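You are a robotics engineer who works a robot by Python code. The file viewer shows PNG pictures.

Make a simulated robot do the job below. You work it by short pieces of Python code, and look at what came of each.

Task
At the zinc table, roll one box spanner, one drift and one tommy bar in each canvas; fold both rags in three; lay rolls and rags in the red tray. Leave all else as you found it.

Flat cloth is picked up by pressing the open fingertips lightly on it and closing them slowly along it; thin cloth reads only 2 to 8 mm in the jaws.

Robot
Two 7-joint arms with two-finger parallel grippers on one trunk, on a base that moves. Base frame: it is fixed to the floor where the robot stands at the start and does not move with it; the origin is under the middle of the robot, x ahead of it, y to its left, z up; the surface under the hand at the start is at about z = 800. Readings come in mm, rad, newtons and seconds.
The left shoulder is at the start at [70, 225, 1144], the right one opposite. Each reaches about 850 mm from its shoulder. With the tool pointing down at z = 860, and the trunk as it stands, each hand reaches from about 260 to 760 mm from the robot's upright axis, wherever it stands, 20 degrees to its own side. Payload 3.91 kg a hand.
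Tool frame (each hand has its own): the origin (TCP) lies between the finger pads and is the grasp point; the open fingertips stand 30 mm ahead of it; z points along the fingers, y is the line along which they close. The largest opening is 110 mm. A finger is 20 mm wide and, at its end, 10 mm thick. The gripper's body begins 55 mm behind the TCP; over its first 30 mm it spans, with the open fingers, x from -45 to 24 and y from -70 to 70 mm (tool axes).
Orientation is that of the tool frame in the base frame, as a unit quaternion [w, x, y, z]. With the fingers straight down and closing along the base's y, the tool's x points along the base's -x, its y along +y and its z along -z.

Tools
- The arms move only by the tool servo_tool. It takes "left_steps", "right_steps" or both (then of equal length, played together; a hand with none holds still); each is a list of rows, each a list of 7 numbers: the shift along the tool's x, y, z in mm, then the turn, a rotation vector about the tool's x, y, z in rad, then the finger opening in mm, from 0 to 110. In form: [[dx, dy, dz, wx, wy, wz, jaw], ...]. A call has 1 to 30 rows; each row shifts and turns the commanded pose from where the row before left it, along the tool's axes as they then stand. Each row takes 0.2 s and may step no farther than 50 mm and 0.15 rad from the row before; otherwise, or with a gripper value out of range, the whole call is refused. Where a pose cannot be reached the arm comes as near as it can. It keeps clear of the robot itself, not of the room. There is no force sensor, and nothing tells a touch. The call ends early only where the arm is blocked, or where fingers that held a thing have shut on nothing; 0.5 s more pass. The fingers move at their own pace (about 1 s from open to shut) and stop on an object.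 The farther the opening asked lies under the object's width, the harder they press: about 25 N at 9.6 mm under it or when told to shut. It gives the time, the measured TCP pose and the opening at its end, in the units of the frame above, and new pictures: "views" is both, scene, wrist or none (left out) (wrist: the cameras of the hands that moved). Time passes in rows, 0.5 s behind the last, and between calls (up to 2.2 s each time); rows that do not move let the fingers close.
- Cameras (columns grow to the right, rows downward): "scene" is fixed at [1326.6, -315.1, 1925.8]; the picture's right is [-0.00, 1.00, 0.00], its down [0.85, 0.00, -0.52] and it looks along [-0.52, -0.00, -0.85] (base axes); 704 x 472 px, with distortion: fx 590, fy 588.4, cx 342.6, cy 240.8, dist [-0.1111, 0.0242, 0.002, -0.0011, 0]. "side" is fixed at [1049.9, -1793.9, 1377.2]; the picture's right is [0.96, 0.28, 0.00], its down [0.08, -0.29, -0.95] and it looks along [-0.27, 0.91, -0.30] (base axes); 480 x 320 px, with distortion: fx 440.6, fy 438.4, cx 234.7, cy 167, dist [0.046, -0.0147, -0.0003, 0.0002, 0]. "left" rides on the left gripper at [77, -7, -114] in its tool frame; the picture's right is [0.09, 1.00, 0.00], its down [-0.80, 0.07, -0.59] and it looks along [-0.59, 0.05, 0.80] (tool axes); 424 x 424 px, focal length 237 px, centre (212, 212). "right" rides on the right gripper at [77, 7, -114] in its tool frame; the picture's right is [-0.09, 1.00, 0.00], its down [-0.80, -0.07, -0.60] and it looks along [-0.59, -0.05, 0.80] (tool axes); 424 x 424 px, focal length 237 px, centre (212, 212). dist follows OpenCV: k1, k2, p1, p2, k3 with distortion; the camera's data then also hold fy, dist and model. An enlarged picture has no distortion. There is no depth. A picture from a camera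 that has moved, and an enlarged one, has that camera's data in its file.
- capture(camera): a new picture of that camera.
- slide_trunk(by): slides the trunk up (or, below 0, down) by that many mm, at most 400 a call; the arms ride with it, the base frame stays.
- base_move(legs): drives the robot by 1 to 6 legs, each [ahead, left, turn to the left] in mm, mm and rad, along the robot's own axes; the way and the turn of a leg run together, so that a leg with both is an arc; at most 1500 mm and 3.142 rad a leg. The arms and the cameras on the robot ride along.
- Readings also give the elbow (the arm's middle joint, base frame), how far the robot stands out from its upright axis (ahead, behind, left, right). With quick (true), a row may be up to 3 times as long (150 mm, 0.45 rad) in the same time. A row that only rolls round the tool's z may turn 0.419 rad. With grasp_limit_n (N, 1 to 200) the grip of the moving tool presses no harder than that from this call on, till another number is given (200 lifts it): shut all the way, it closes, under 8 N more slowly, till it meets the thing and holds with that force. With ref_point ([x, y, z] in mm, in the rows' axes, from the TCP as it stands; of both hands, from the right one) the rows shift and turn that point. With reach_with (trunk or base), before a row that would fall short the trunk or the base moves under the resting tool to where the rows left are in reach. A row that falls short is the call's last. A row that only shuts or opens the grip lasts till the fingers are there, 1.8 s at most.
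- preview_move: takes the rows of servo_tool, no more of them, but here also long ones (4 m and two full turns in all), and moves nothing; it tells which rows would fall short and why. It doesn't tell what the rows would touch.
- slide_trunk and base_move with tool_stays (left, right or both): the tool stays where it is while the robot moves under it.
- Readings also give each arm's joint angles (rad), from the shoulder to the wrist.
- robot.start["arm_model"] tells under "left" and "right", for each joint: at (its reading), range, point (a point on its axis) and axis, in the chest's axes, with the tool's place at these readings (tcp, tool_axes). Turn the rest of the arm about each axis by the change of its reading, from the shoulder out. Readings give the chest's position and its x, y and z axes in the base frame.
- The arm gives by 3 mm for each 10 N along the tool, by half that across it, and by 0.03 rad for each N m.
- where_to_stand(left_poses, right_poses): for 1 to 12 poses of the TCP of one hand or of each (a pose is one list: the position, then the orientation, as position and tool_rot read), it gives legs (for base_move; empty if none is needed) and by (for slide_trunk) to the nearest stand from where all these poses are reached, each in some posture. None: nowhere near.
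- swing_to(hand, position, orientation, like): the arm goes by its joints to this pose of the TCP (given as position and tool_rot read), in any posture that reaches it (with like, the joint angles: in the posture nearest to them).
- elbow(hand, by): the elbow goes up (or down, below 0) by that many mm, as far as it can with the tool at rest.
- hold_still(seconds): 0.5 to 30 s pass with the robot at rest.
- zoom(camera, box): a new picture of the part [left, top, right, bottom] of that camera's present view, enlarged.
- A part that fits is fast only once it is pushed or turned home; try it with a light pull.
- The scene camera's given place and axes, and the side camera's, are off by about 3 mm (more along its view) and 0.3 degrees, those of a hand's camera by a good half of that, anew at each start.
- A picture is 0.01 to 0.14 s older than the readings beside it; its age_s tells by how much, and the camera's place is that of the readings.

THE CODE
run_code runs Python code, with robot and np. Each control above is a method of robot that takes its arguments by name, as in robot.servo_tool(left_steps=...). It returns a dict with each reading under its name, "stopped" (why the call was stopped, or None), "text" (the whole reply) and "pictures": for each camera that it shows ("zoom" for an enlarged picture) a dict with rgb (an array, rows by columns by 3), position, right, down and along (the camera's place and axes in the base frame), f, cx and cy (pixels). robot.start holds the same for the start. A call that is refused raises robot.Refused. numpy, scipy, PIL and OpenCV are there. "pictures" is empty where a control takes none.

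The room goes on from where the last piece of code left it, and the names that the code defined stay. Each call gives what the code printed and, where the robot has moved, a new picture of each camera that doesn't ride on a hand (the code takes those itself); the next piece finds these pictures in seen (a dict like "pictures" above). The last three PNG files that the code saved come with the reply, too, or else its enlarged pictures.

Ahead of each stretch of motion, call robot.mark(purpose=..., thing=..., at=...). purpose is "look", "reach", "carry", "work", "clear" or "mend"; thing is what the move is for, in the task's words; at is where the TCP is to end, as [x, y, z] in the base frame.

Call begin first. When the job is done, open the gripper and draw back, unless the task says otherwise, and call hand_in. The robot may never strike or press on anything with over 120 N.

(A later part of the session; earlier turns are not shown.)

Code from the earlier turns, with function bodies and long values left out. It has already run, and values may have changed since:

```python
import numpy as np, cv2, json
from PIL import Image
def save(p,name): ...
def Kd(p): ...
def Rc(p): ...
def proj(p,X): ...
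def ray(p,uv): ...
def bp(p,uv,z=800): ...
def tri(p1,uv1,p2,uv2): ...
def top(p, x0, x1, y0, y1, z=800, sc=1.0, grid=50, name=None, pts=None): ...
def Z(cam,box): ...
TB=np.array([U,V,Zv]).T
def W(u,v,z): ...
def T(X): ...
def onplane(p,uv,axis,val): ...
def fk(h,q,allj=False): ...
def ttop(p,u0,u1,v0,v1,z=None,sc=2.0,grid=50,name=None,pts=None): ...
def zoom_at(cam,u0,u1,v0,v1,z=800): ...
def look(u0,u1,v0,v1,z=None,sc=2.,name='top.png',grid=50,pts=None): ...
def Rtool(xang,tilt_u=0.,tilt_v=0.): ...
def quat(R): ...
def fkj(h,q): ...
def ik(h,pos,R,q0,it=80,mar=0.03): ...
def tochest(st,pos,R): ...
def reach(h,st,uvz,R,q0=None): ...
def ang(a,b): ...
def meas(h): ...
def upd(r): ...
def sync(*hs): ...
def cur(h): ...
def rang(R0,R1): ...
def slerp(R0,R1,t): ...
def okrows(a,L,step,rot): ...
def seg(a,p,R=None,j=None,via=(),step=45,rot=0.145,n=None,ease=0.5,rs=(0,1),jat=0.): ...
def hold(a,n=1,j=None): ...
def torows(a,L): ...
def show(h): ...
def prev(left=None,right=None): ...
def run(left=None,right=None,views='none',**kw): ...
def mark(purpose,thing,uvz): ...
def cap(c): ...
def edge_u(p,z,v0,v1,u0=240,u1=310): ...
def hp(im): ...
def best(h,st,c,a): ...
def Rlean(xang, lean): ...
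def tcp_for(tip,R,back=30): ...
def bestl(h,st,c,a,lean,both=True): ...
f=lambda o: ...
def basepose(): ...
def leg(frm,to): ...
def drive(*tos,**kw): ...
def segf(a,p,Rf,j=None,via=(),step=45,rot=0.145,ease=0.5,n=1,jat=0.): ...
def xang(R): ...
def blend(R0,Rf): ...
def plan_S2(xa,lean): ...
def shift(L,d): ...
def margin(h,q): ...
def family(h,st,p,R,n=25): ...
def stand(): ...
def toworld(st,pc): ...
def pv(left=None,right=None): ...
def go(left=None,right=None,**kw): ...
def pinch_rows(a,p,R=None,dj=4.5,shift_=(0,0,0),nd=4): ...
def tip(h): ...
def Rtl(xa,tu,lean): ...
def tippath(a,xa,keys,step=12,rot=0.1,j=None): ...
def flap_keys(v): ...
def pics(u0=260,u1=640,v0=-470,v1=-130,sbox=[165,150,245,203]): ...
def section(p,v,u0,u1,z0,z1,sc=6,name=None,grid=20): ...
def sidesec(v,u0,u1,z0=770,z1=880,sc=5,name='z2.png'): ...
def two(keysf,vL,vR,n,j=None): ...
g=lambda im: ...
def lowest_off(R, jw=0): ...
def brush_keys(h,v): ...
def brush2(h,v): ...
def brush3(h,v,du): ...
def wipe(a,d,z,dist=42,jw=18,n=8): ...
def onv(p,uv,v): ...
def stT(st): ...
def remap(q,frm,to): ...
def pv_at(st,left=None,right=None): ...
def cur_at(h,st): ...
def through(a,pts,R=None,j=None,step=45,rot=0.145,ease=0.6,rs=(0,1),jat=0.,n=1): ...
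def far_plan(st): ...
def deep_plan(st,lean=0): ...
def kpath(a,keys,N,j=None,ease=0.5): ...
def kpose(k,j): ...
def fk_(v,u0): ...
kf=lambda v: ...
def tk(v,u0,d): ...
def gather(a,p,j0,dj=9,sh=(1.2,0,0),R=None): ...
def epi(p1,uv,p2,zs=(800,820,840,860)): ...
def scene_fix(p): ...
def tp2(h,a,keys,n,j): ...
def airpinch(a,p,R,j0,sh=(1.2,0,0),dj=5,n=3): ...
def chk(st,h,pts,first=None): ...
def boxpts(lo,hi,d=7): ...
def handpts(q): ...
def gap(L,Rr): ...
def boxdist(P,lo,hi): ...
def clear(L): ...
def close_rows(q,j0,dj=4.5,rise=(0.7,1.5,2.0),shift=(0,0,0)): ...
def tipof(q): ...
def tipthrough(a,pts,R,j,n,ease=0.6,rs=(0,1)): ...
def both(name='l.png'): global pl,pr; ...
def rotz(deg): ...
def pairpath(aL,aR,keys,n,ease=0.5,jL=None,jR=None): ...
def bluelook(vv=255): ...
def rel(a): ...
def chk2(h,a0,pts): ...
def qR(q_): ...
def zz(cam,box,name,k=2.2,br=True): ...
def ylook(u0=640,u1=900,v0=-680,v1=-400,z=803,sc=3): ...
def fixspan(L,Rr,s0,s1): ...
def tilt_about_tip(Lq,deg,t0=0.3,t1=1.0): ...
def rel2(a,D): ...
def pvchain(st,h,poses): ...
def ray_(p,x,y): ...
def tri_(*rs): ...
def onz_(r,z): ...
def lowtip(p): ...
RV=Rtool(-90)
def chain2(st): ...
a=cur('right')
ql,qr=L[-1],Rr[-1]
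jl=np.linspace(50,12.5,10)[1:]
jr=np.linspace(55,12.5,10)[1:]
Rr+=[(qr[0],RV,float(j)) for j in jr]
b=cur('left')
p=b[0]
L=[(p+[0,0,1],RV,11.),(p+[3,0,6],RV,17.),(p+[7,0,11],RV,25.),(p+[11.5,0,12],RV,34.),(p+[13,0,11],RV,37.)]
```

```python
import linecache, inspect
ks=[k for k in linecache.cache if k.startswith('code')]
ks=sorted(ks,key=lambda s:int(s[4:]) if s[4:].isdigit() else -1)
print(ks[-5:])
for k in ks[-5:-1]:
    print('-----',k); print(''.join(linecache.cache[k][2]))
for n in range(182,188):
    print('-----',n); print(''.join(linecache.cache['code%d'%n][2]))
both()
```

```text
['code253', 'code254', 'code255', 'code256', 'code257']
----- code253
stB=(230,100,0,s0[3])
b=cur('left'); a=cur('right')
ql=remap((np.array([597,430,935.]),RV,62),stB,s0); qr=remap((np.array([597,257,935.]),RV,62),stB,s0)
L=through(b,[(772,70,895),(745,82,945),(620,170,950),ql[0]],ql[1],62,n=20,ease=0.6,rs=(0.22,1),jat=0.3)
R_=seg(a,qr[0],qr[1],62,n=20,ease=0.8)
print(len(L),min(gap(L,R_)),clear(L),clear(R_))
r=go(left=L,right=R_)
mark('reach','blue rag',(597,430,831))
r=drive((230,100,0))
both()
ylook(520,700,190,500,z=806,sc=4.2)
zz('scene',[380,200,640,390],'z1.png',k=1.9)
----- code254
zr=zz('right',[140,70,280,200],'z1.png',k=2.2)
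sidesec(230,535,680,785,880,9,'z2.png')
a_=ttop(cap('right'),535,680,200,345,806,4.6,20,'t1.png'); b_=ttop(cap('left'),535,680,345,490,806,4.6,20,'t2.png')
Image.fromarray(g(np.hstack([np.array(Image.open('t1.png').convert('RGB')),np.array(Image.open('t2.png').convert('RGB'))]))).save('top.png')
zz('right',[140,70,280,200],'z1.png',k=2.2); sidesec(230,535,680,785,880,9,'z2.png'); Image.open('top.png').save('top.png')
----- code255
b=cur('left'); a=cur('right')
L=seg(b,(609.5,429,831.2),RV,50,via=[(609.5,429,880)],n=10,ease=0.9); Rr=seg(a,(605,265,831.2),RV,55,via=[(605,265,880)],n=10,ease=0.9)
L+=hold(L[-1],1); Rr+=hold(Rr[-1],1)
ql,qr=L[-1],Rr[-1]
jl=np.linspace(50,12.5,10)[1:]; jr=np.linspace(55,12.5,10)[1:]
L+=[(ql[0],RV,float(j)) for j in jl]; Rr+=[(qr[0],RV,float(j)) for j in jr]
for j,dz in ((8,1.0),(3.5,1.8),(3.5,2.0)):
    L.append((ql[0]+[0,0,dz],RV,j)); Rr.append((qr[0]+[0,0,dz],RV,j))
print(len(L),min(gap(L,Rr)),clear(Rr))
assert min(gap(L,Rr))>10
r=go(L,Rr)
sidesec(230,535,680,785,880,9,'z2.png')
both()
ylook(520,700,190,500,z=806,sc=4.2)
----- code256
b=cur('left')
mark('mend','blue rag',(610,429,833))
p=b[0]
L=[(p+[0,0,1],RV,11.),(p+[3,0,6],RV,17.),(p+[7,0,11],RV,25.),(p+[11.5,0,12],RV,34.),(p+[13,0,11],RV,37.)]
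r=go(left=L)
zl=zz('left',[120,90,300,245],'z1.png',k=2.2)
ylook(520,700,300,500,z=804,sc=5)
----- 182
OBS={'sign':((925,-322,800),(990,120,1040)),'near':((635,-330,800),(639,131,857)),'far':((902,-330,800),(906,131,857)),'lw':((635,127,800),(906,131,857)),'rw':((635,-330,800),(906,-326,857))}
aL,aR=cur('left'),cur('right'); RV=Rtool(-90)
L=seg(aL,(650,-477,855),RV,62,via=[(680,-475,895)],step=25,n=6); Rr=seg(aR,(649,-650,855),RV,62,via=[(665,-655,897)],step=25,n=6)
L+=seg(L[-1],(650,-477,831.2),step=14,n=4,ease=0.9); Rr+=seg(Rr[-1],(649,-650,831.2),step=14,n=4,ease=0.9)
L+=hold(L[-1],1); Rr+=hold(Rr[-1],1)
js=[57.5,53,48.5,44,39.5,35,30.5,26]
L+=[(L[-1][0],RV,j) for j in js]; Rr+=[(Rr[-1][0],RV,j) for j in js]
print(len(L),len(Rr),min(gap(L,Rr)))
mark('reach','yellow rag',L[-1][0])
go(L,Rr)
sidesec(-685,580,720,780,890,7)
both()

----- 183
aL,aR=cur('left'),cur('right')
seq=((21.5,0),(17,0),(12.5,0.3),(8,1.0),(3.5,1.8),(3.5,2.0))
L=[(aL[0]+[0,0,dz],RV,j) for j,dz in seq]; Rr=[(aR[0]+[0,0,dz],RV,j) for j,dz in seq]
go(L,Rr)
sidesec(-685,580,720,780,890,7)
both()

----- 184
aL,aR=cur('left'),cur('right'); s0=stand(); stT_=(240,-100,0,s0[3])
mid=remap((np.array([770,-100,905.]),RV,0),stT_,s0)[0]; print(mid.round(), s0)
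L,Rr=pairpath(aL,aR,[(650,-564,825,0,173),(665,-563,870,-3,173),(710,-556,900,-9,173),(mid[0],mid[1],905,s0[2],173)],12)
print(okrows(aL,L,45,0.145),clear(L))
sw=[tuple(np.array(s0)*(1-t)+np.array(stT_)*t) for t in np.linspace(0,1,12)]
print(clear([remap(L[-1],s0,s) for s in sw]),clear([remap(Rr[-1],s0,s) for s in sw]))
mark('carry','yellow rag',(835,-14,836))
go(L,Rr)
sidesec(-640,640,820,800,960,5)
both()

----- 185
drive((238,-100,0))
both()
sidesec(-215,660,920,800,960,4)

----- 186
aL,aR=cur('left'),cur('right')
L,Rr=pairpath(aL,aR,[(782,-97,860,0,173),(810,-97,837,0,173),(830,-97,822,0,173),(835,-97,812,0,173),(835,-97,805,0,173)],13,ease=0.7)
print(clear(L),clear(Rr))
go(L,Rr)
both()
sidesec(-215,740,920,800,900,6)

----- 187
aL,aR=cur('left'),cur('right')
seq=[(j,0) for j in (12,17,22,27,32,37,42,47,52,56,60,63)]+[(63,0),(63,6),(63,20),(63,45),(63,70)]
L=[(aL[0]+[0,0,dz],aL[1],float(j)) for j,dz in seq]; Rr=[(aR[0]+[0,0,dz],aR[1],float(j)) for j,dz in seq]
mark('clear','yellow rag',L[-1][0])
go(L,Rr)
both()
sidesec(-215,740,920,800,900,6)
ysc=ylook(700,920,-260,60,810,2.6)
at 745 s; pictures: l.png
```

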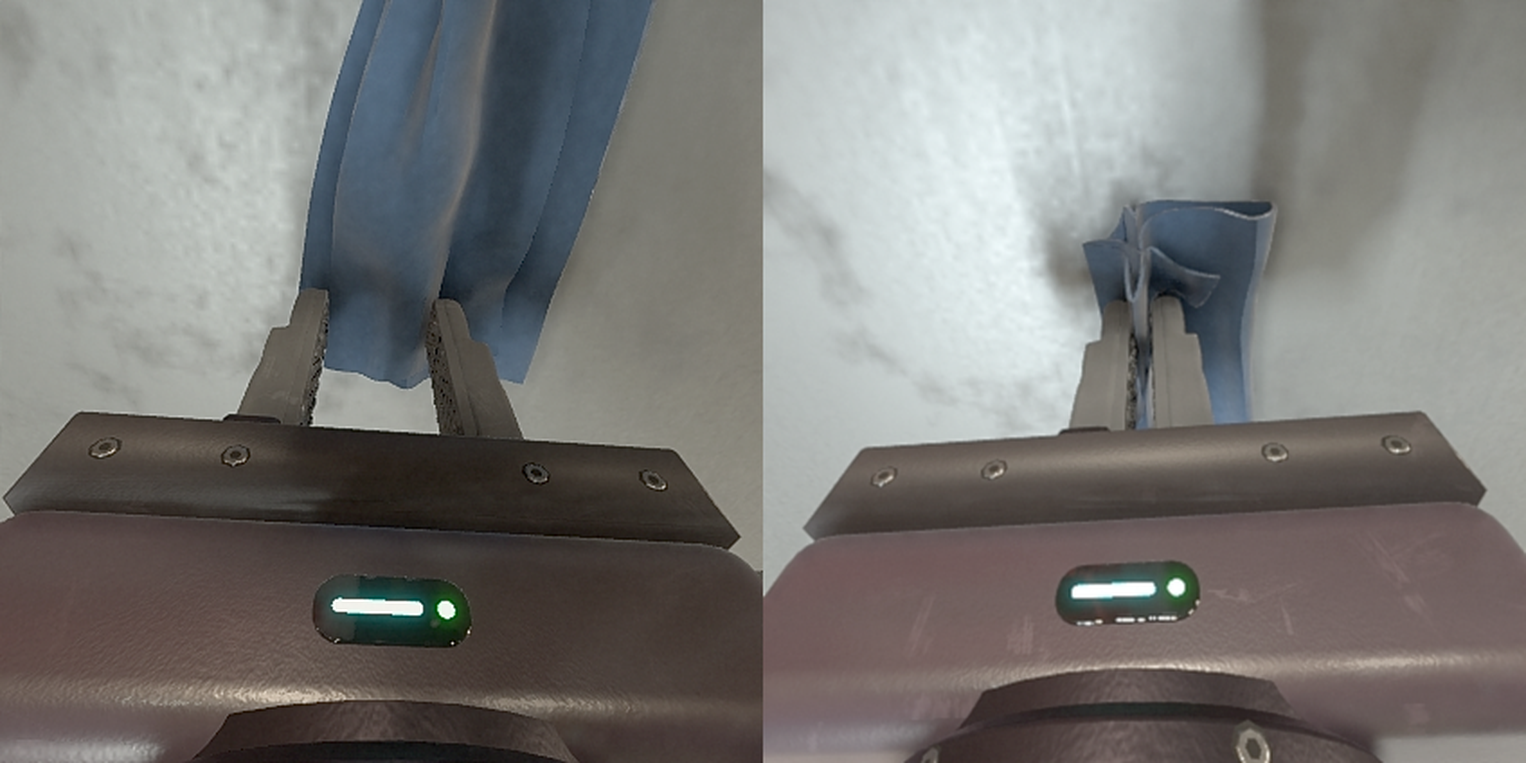

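```python
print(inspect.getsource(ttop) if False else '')
ttop(cap('left'),545,680,350,470,802,7,10,'t2.png')
ylook(520,700,200,500,z=804,sc=4)
print(cur('left'),cur('right'))
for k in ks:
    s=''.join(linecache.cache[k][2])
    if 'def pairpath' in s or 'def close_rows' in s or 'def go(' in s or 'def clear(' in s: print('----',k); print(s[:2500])
```

```text
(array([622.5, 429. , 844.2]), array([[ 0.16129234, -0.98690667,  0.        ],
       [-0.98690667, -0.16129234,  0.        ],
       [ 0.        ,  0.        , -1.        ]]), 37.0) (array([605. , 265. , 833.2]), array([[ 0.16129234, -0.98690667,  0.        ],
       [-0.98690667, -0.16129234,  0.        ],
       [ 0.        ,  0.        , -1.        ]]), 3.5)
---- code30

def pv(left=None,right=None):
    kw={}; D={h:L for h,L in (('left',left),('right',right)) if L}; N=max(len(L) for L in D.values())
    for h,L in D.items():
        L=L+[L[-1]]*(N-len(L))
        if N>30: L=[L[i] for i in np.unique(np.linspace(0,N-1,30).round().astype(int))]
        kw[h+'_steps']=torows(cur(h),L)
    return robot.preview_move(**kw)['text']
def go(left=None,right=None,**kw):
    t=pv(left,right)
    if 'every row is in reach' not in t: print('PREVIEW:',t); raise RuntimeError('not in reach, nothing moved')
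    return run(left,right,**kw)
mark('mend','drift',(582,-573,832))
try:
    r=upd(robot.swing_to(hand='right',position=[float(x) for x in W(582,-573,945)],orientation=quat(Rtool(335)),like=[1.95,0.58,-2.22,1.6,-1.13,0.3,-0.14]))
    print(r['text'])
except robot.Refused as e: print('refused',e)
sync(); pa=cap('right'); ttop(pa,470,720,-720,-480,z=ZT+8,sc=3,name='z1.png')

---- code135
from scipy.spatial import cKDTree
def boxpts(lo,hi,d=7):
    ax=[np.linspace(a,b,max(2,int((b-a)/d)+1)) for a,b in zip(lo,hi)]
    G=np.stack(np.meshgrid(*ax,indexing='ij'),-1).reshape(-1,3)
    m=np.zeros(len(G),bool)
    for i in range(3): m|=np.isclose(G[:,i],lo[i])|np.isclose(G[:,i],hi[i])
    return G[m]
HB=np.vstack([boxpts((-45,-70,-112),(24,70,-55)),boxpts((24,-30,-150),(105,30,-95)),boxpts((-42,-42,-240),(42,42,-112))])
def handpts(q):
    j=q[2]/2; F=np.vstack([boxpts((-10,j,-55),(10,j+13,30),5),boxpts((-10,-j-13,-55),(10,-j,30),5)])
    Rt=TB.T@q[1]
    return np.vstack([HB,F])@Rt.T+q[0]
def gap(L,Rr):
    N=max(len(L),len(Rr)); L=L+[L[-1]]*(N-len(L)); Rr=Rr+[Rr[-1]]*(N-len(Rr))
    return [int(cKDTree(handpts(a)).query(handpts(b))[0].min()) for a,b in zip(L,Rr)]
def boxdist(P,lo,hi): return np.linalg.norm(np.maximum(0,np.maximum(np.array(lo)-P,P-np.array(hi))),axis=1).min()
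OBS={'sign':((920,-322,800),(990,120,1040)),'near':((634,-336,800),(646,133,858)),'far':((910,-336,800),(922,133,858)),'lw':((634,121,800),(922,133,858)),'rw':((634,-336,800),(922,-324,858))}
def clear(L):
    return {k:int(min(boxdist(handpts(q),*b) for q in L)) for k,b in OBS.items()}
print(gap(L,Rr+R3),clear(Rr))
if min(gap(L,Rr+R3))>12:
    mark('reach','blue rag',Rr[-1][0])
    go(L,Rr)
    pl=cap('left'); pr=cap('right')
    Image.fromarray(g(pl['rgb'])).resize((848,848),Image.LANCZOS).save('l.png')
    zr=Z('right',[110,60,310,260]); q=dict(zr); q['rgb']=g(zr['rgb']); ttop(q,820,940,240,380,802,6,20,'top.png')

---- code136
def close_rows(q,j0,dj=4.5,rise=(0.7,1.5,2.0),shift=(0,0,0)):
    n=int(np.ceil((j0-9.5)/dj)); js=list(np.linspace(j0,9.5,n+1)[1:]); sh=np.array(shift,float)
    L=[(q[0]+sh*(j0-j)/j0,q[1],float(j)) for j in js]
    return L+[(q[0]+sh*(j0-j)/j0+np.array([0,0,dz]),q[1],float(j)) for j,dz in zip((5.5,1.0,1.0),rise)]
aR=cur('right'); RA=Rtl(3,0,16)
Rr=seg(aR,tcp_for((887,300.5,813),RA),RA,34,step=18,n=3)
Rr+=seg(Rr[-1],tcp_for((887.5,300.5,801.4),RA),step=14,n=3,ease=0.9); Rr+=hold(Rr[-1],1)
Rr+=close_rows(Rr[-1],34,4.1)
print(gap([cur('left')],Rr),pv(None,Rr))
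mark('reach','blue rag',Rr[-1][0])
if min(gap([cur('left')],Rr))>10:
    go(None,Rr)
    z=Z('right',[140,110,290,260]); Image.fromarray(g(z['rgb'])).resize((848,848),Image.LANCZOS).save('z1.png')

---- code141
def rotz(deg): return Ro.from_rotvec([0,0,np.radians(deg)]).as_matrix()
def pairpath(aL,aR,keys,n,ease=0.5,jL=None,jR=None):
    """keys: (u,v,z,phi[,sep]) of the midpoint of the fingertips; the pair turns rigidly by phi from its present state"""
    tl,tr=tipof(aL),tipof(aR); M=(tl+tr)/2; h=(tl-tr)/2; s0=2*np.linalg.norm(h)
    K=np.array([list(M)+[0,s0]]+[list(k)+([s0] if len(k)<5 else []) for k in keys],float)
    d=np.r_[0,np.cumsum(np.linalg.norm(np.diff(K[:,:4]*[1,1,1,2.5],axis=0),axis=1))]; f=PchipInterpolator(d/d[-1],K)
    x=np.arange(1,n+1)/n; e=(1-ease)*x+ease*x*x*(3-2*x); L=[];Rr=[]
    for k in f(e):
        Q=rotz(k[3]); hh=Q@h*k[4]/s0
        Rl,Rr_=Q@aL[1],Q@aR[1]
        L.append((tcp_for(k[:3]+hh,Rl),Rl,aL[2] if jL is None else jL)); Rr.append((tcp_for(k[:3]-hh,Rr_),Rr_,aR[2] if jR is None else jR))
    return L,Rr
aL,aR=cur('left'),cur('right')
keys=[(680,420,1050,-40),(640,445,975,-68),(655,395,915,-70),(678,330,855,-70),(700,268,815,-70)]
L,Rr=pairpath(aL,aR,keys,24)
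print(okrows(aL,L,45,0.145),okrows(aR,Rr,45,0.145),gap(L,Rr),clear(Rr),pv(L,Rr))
at 745 s; pictures: t2.png, top.png
```

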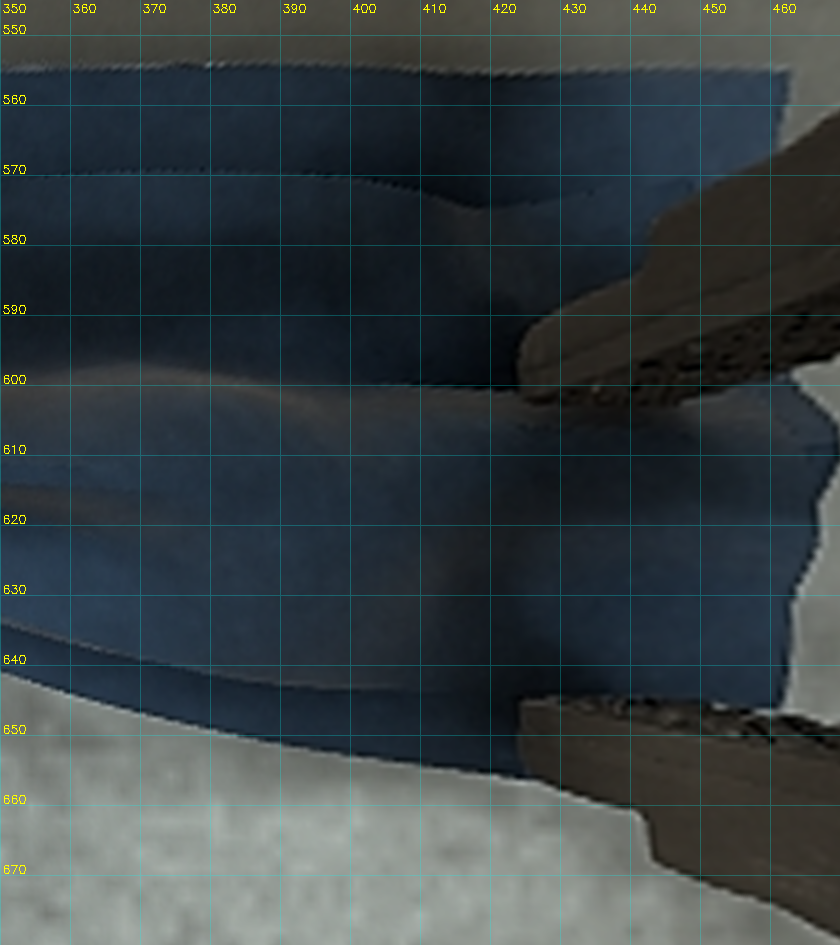

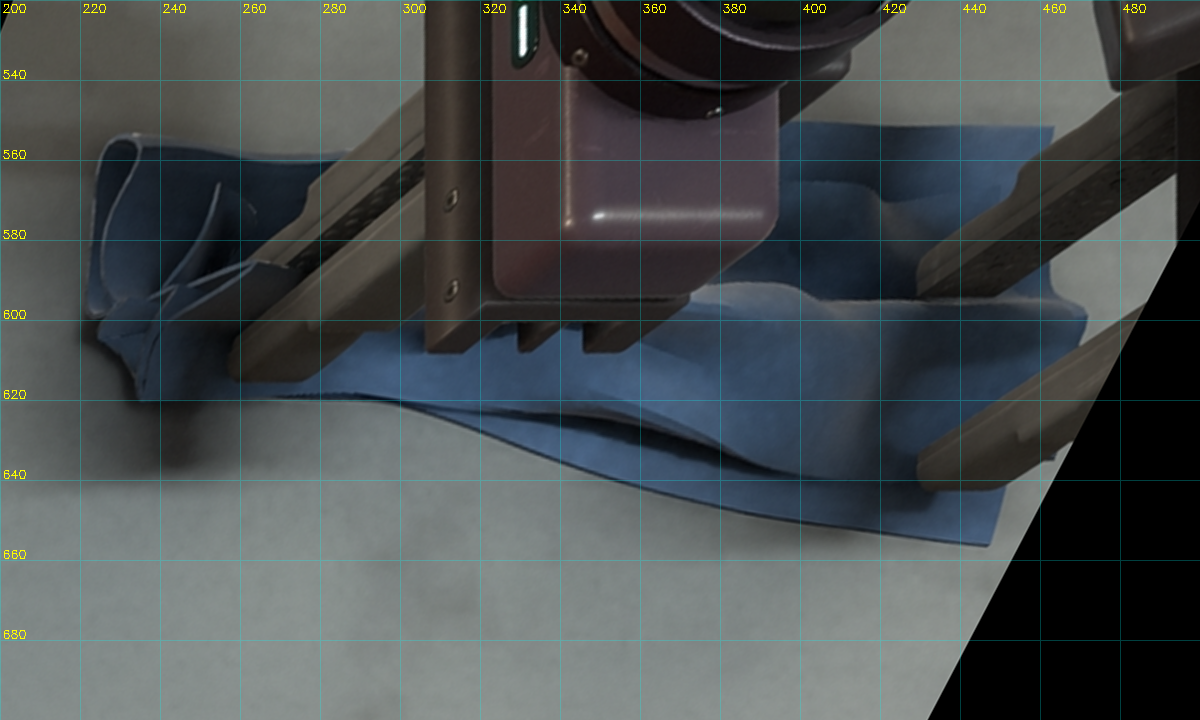

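```python
b=cur('left'); a=cur('right')
mark('mend','blue rag',(605,429,833))
L=[(np.array([622.3,429,840.]),RV,43.),(np.array([622.,429,835.]),RV,45.),(np.array([622.,429,831.5]),RV,45.),(np.array([622.,429,830.5]),RV,45.),(np.array([622.,429,830.5]),RV,45.)]
js=np.linspace(45,12.5,9)[1:]
for j in js:
    t=(45-j)/(45-6)
    L.append((np.array([622-17*t,429,830.5]),RV,float(j)))
for j,dz,u in ((8,1.0,605.8),(3.5,2.2,605),(3.5,2.7,605)):
    L.append((np.array([u,429,830.5+dz]),RV,j))
print(len(L),min(gap(L,[a])))
assert min(gap(L,[a]))>10
r=go(left=L)
both()
ylook(520,700,200,500,z=804,sc=4)
```

```text
16 14
left uvz [605.1 429.5 833.9] err [0.1 0.5 0.7] rerr 0.004 w 11.4 q [ 1.7   1.23 -2.14  2.02 -1.14 -0.16 -2.4 ]
at 749 s; pictures: scene, side, l.png, top.png
```

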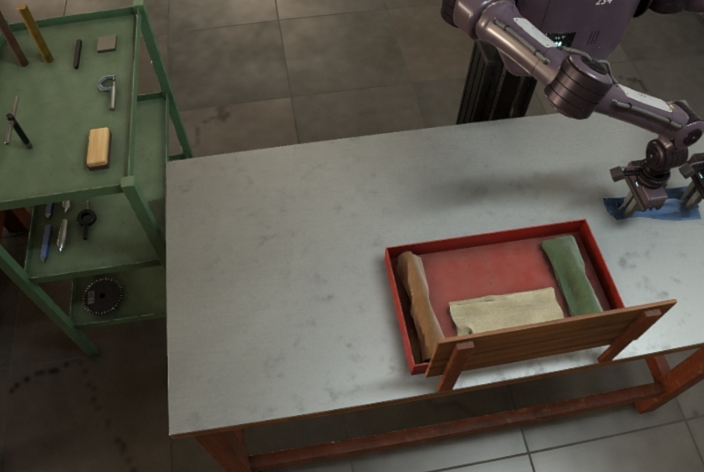

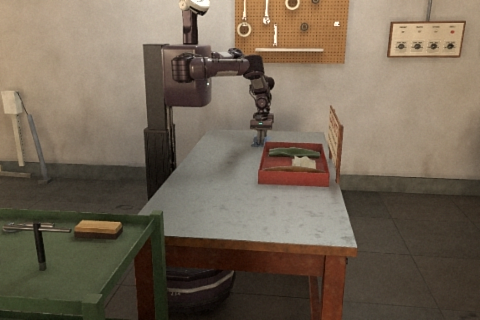

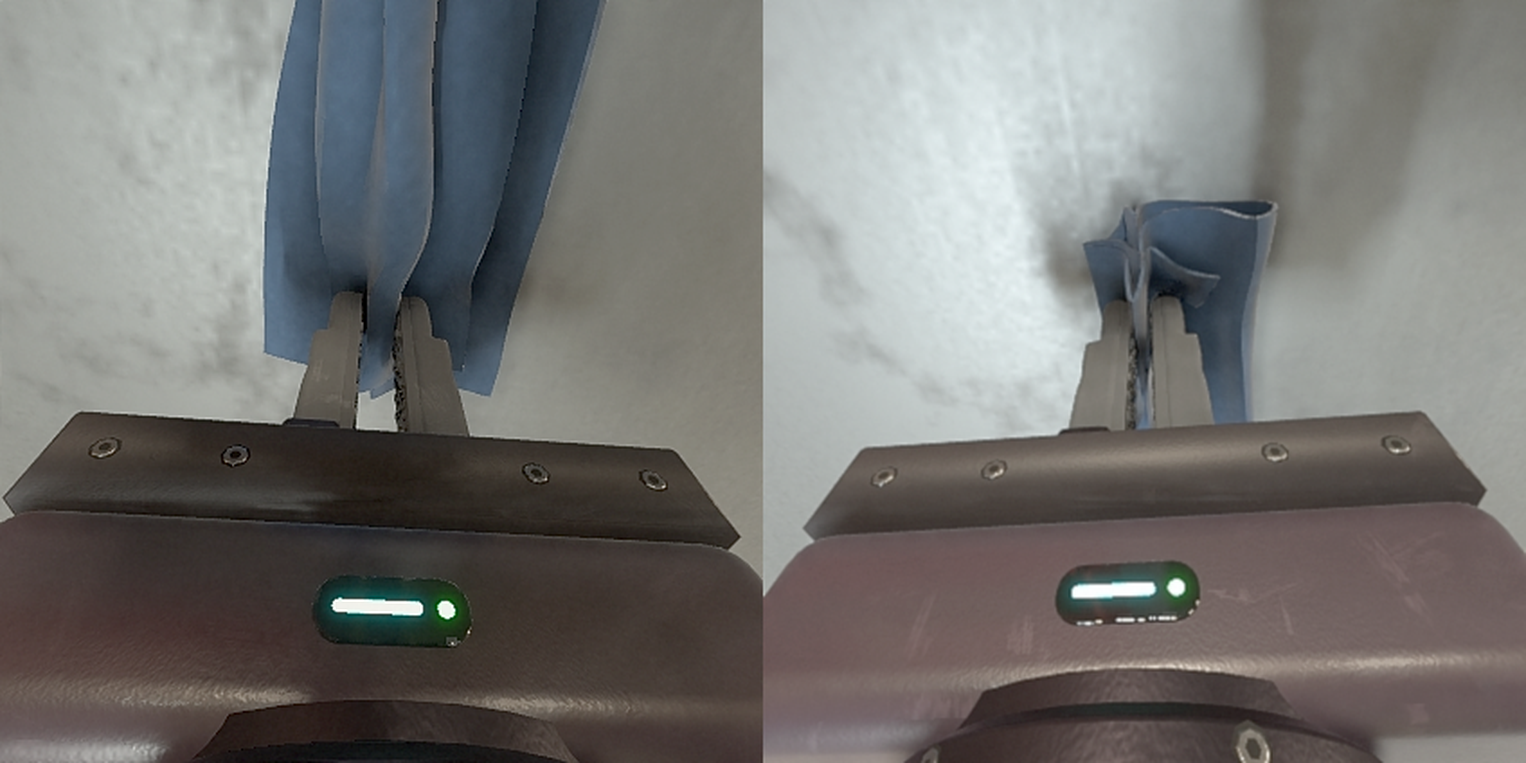

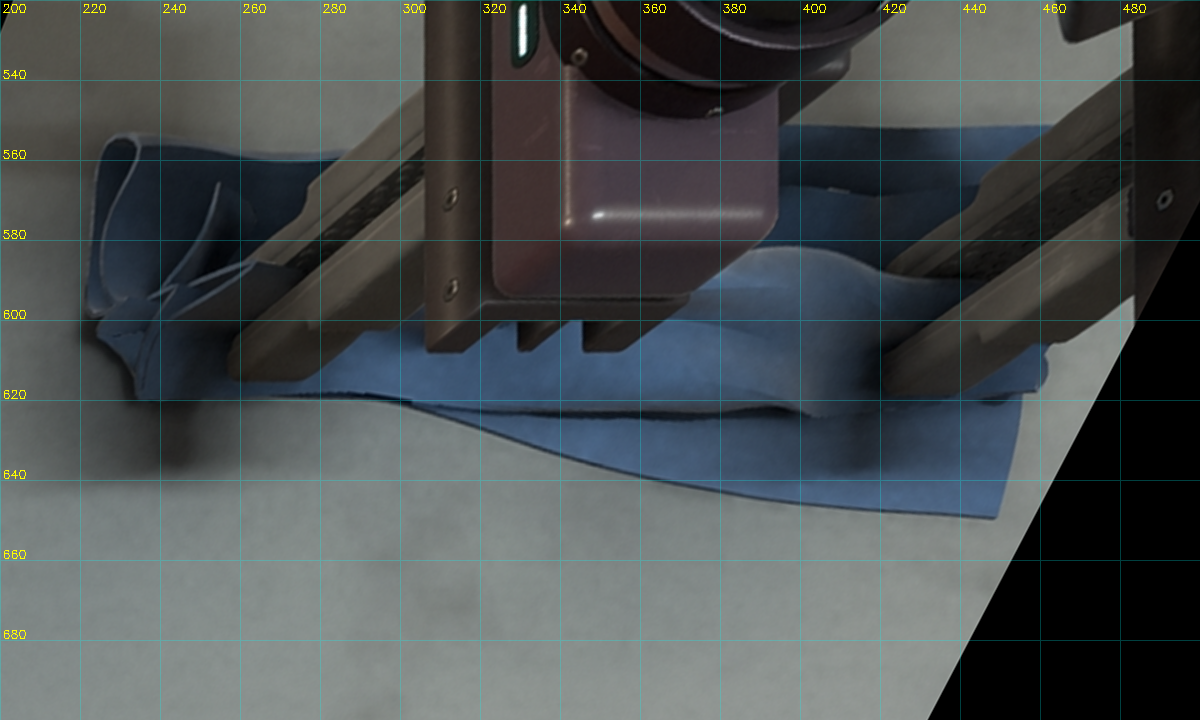

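```python
zl=zz('left',[130,110,300,240],'z1.png',k=2.2)
sidesec(430,535,680,785,880,9,'z2.png')
ylook(560,680,380,490,z=804,sc=8)
rr=robot.capture(camera='left'); print(rr['text'][:900])
```

```text
taken
at 749 s; pictures: z1.png, z2.png, top.png
```

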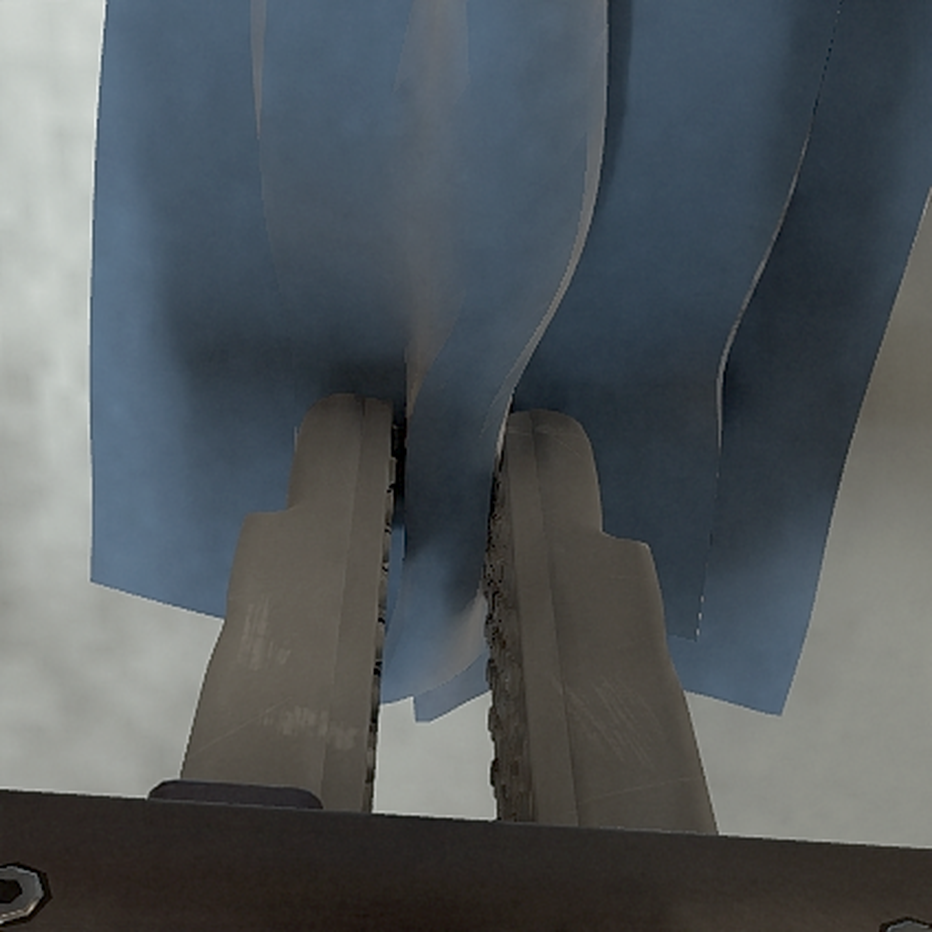

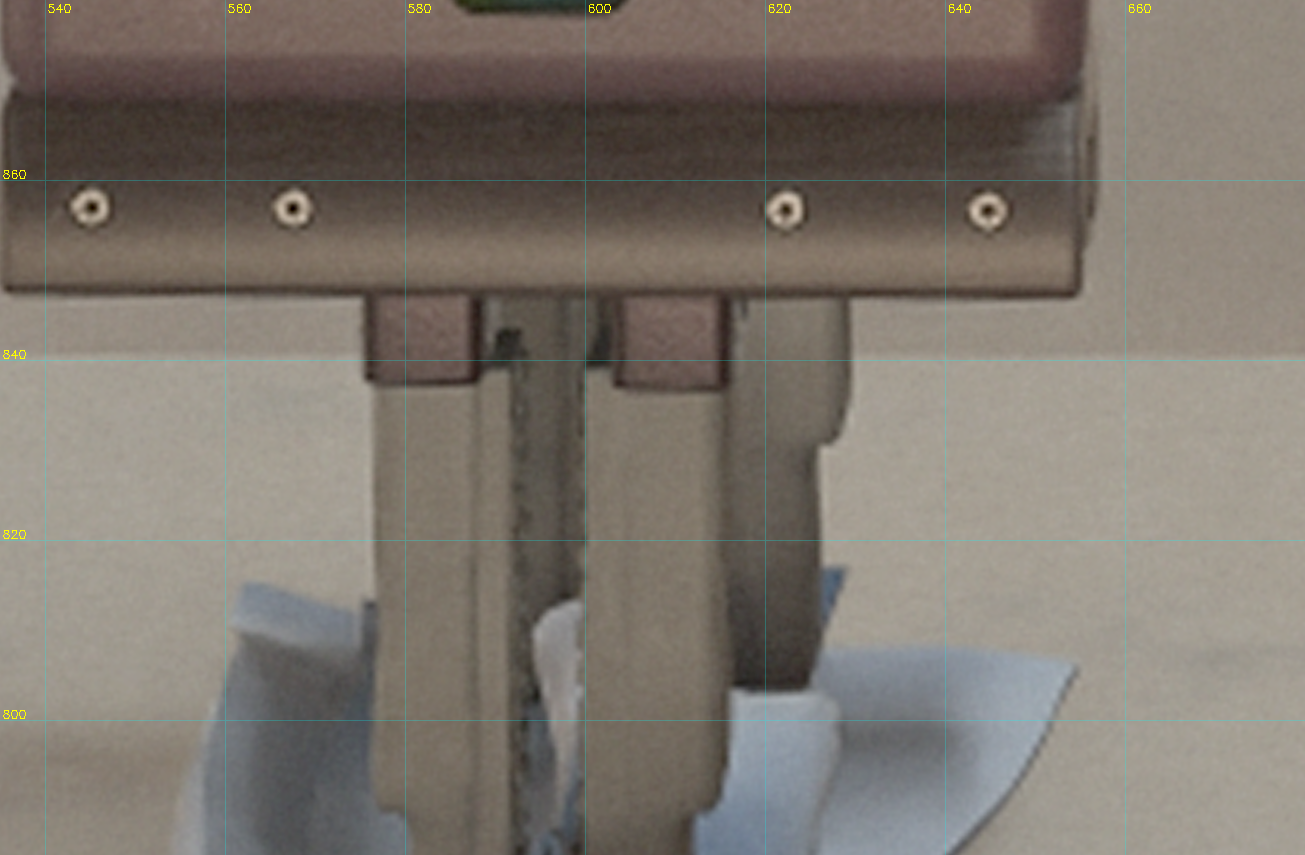

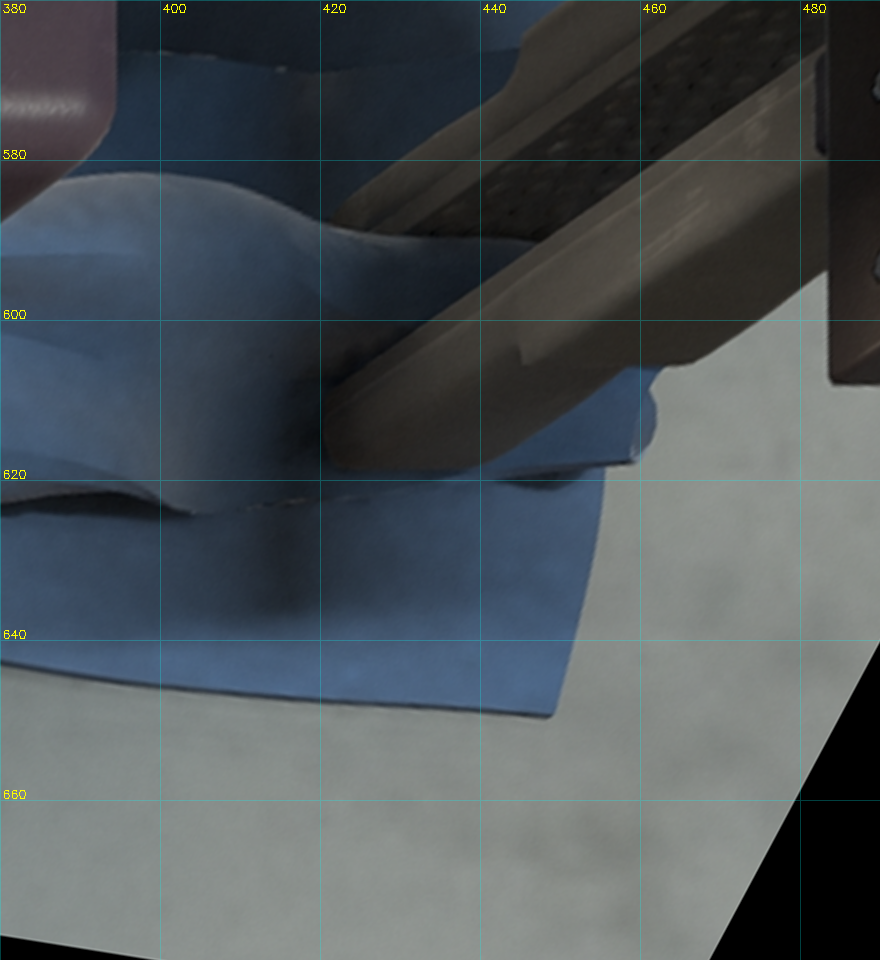

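```python
b=cur('left'); p=b[0]
L=[(p+[-1,0,3],RV,3.5),(p+[-3,0,8],RV,3.5),(p+[-4,0,12],RV,3.5)]
r=go(left=L)
zl=zz('left',[130,110,300,240],'z1.png',k=2.2)
sidesec(430,535,680,785,880,9,'z2.png')
ylook(560,680,380,490,z=804,sc=8)
```

```text
left uvz [600.4 429.6 845.5] err [-0.6  0.6  0.3] rerr 0.004 w 11.4 q [ 1.72  1.26 -2.12  2.06 -1.18 -0.15 -2.39]
at 750 s; pictures: scene, side, z1.png, z2.png, top.png
```

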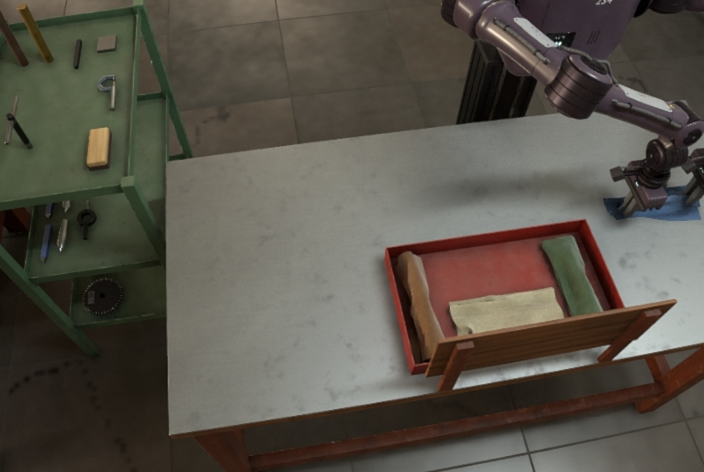

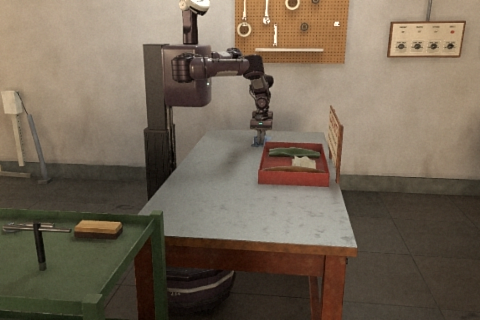

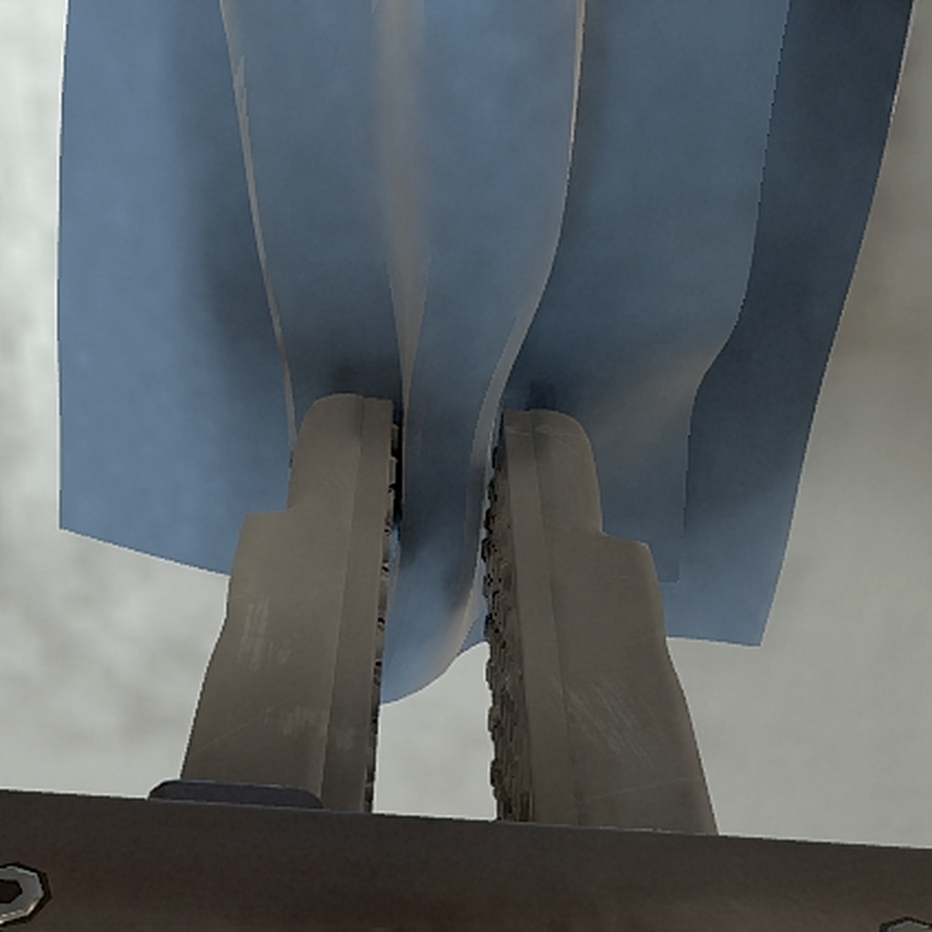

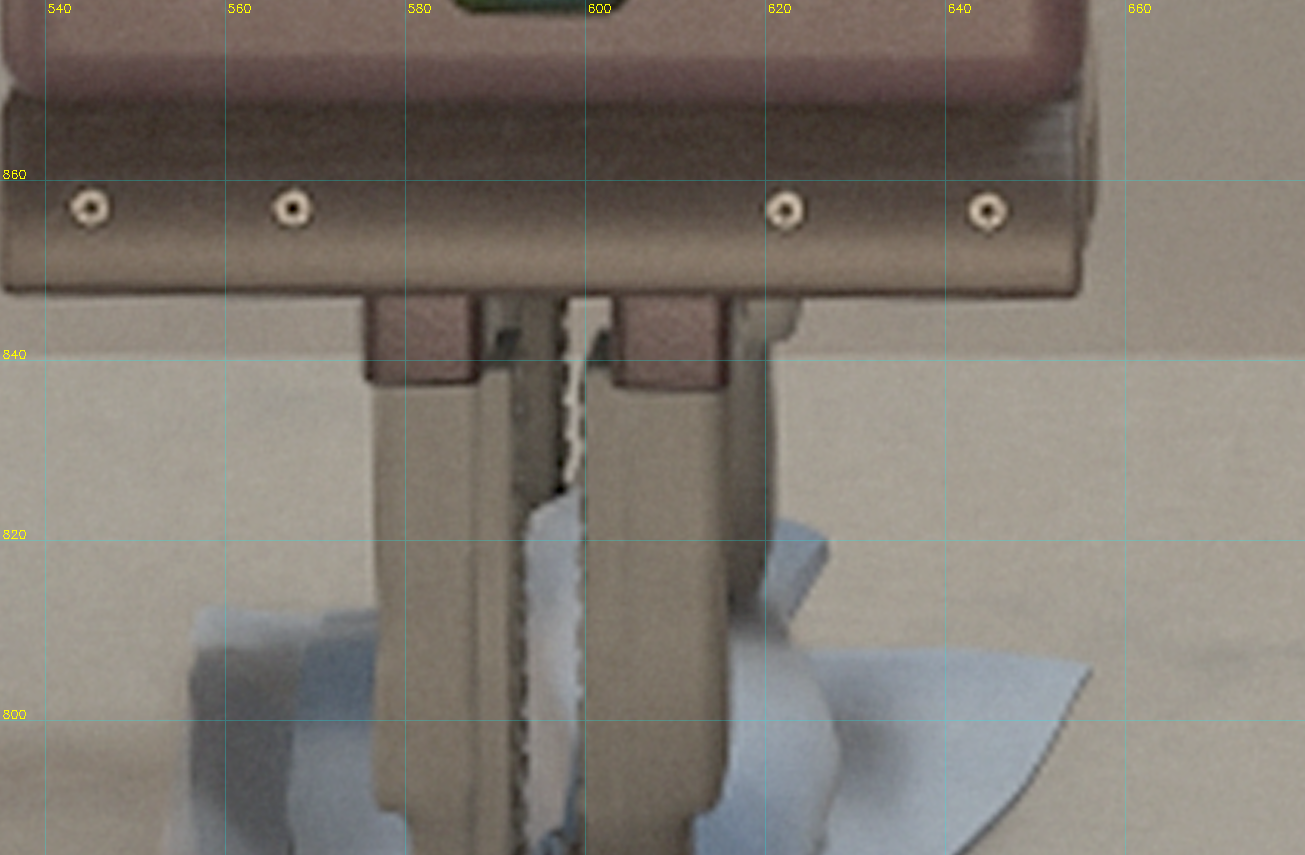

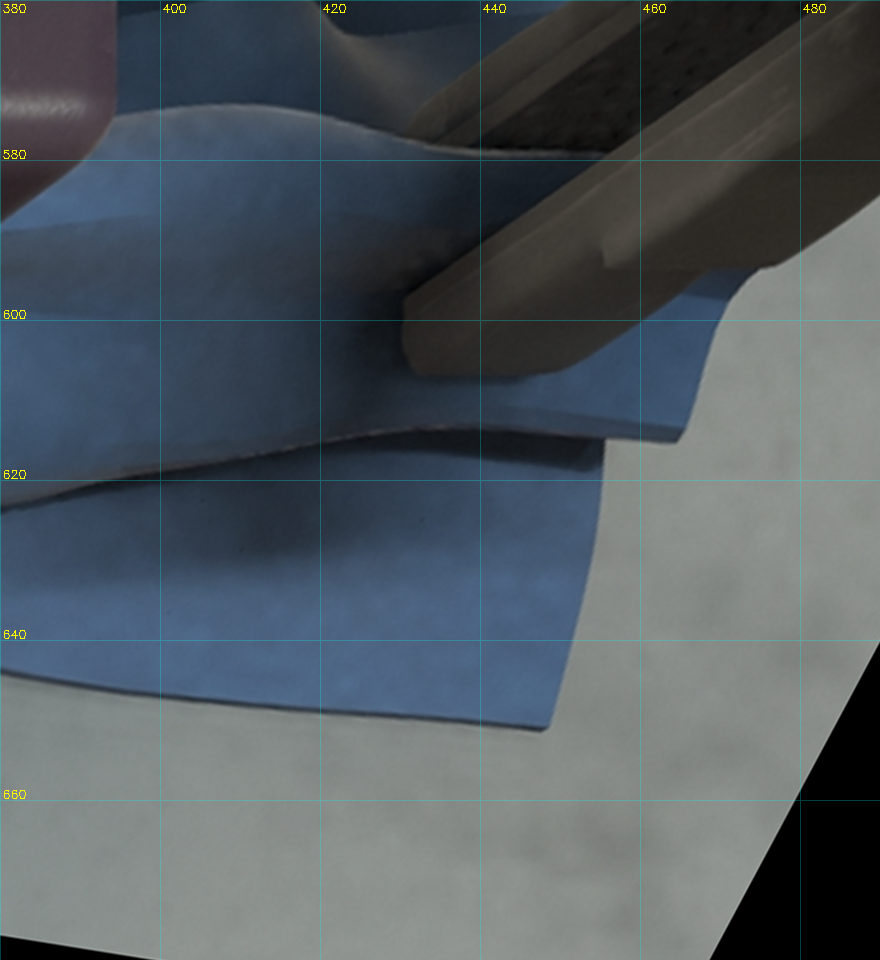

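```python
def fing(q):
    Rt=TB.T@q[1]; out=[]
    for s in (1,-1):
        out.append((q[0]+Rt@np.array([0,s*q[2]/2,30])).round(1))
    return sorted(out,key=lambda x:x[0])
for t in (5,-5):
    R_=Rtool(-90,t,0); print(t,fing((tcp_for((620,429,812),R_),R_,44)))
tsg=1 if (lambda f:f[1][2]<f[0][2])(fing((np.zeros(3),Rtool(-90,5,0),44))) else -1
RTi=Rtool(-90,5*tsg,0)
b=cur('left'); p=b[0]
q=(tcp_for((620,429,815),RTi),RTi,44.)
L=[(p+[0.5,0,-1],RV,17.)]
L+=seg(L[-1],q[0],q[1],44.,n=5,ease=0.3)
print([ (x[0].round(1),round(x[2])) for x in L],min(gap(L,[cur('right')])))
r=go(left=L)
print(fing(cur('left')))
zl=zz('left',[130,110,300,240],'z1.png',k=2.2)
sidesec(430,535,680,785,880,9,'z2.png')
ylook(560,680,380,490,z=804,sc=8)
```

```text
5 [array([598.1, 429. , 810.1]), array([641.9, 429. , 813.9])]
-5 [array([598.1, 429. , 813.9]), array([641.9, 429. , 810.1])]
[(array([601.5, 429. , 844.2]), 17), (array([605.1, 429. , 844.3]), 44), (array([609.6, 429. , 844.5]), 44), (array([614.5, 429. , 844.6]), 44), (array([619. , 429. , 844.8]), 44), (array([622.6, 429. , 844.9]), 44)] 14
left uvz [622.6 428.6 844.9] err [-0.  -0.4  0. ] rerr 0.005 w 44.5 q [ 1.7   1.14 -2.1   1.92 -1.23 -0.03 -2.4 ]
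[array([598.1, 429. , 816.9]), array([641.9, 429. , 813.1])]
at 751 s; pictures: scene, side, z1.png, z2.png, top.png
```

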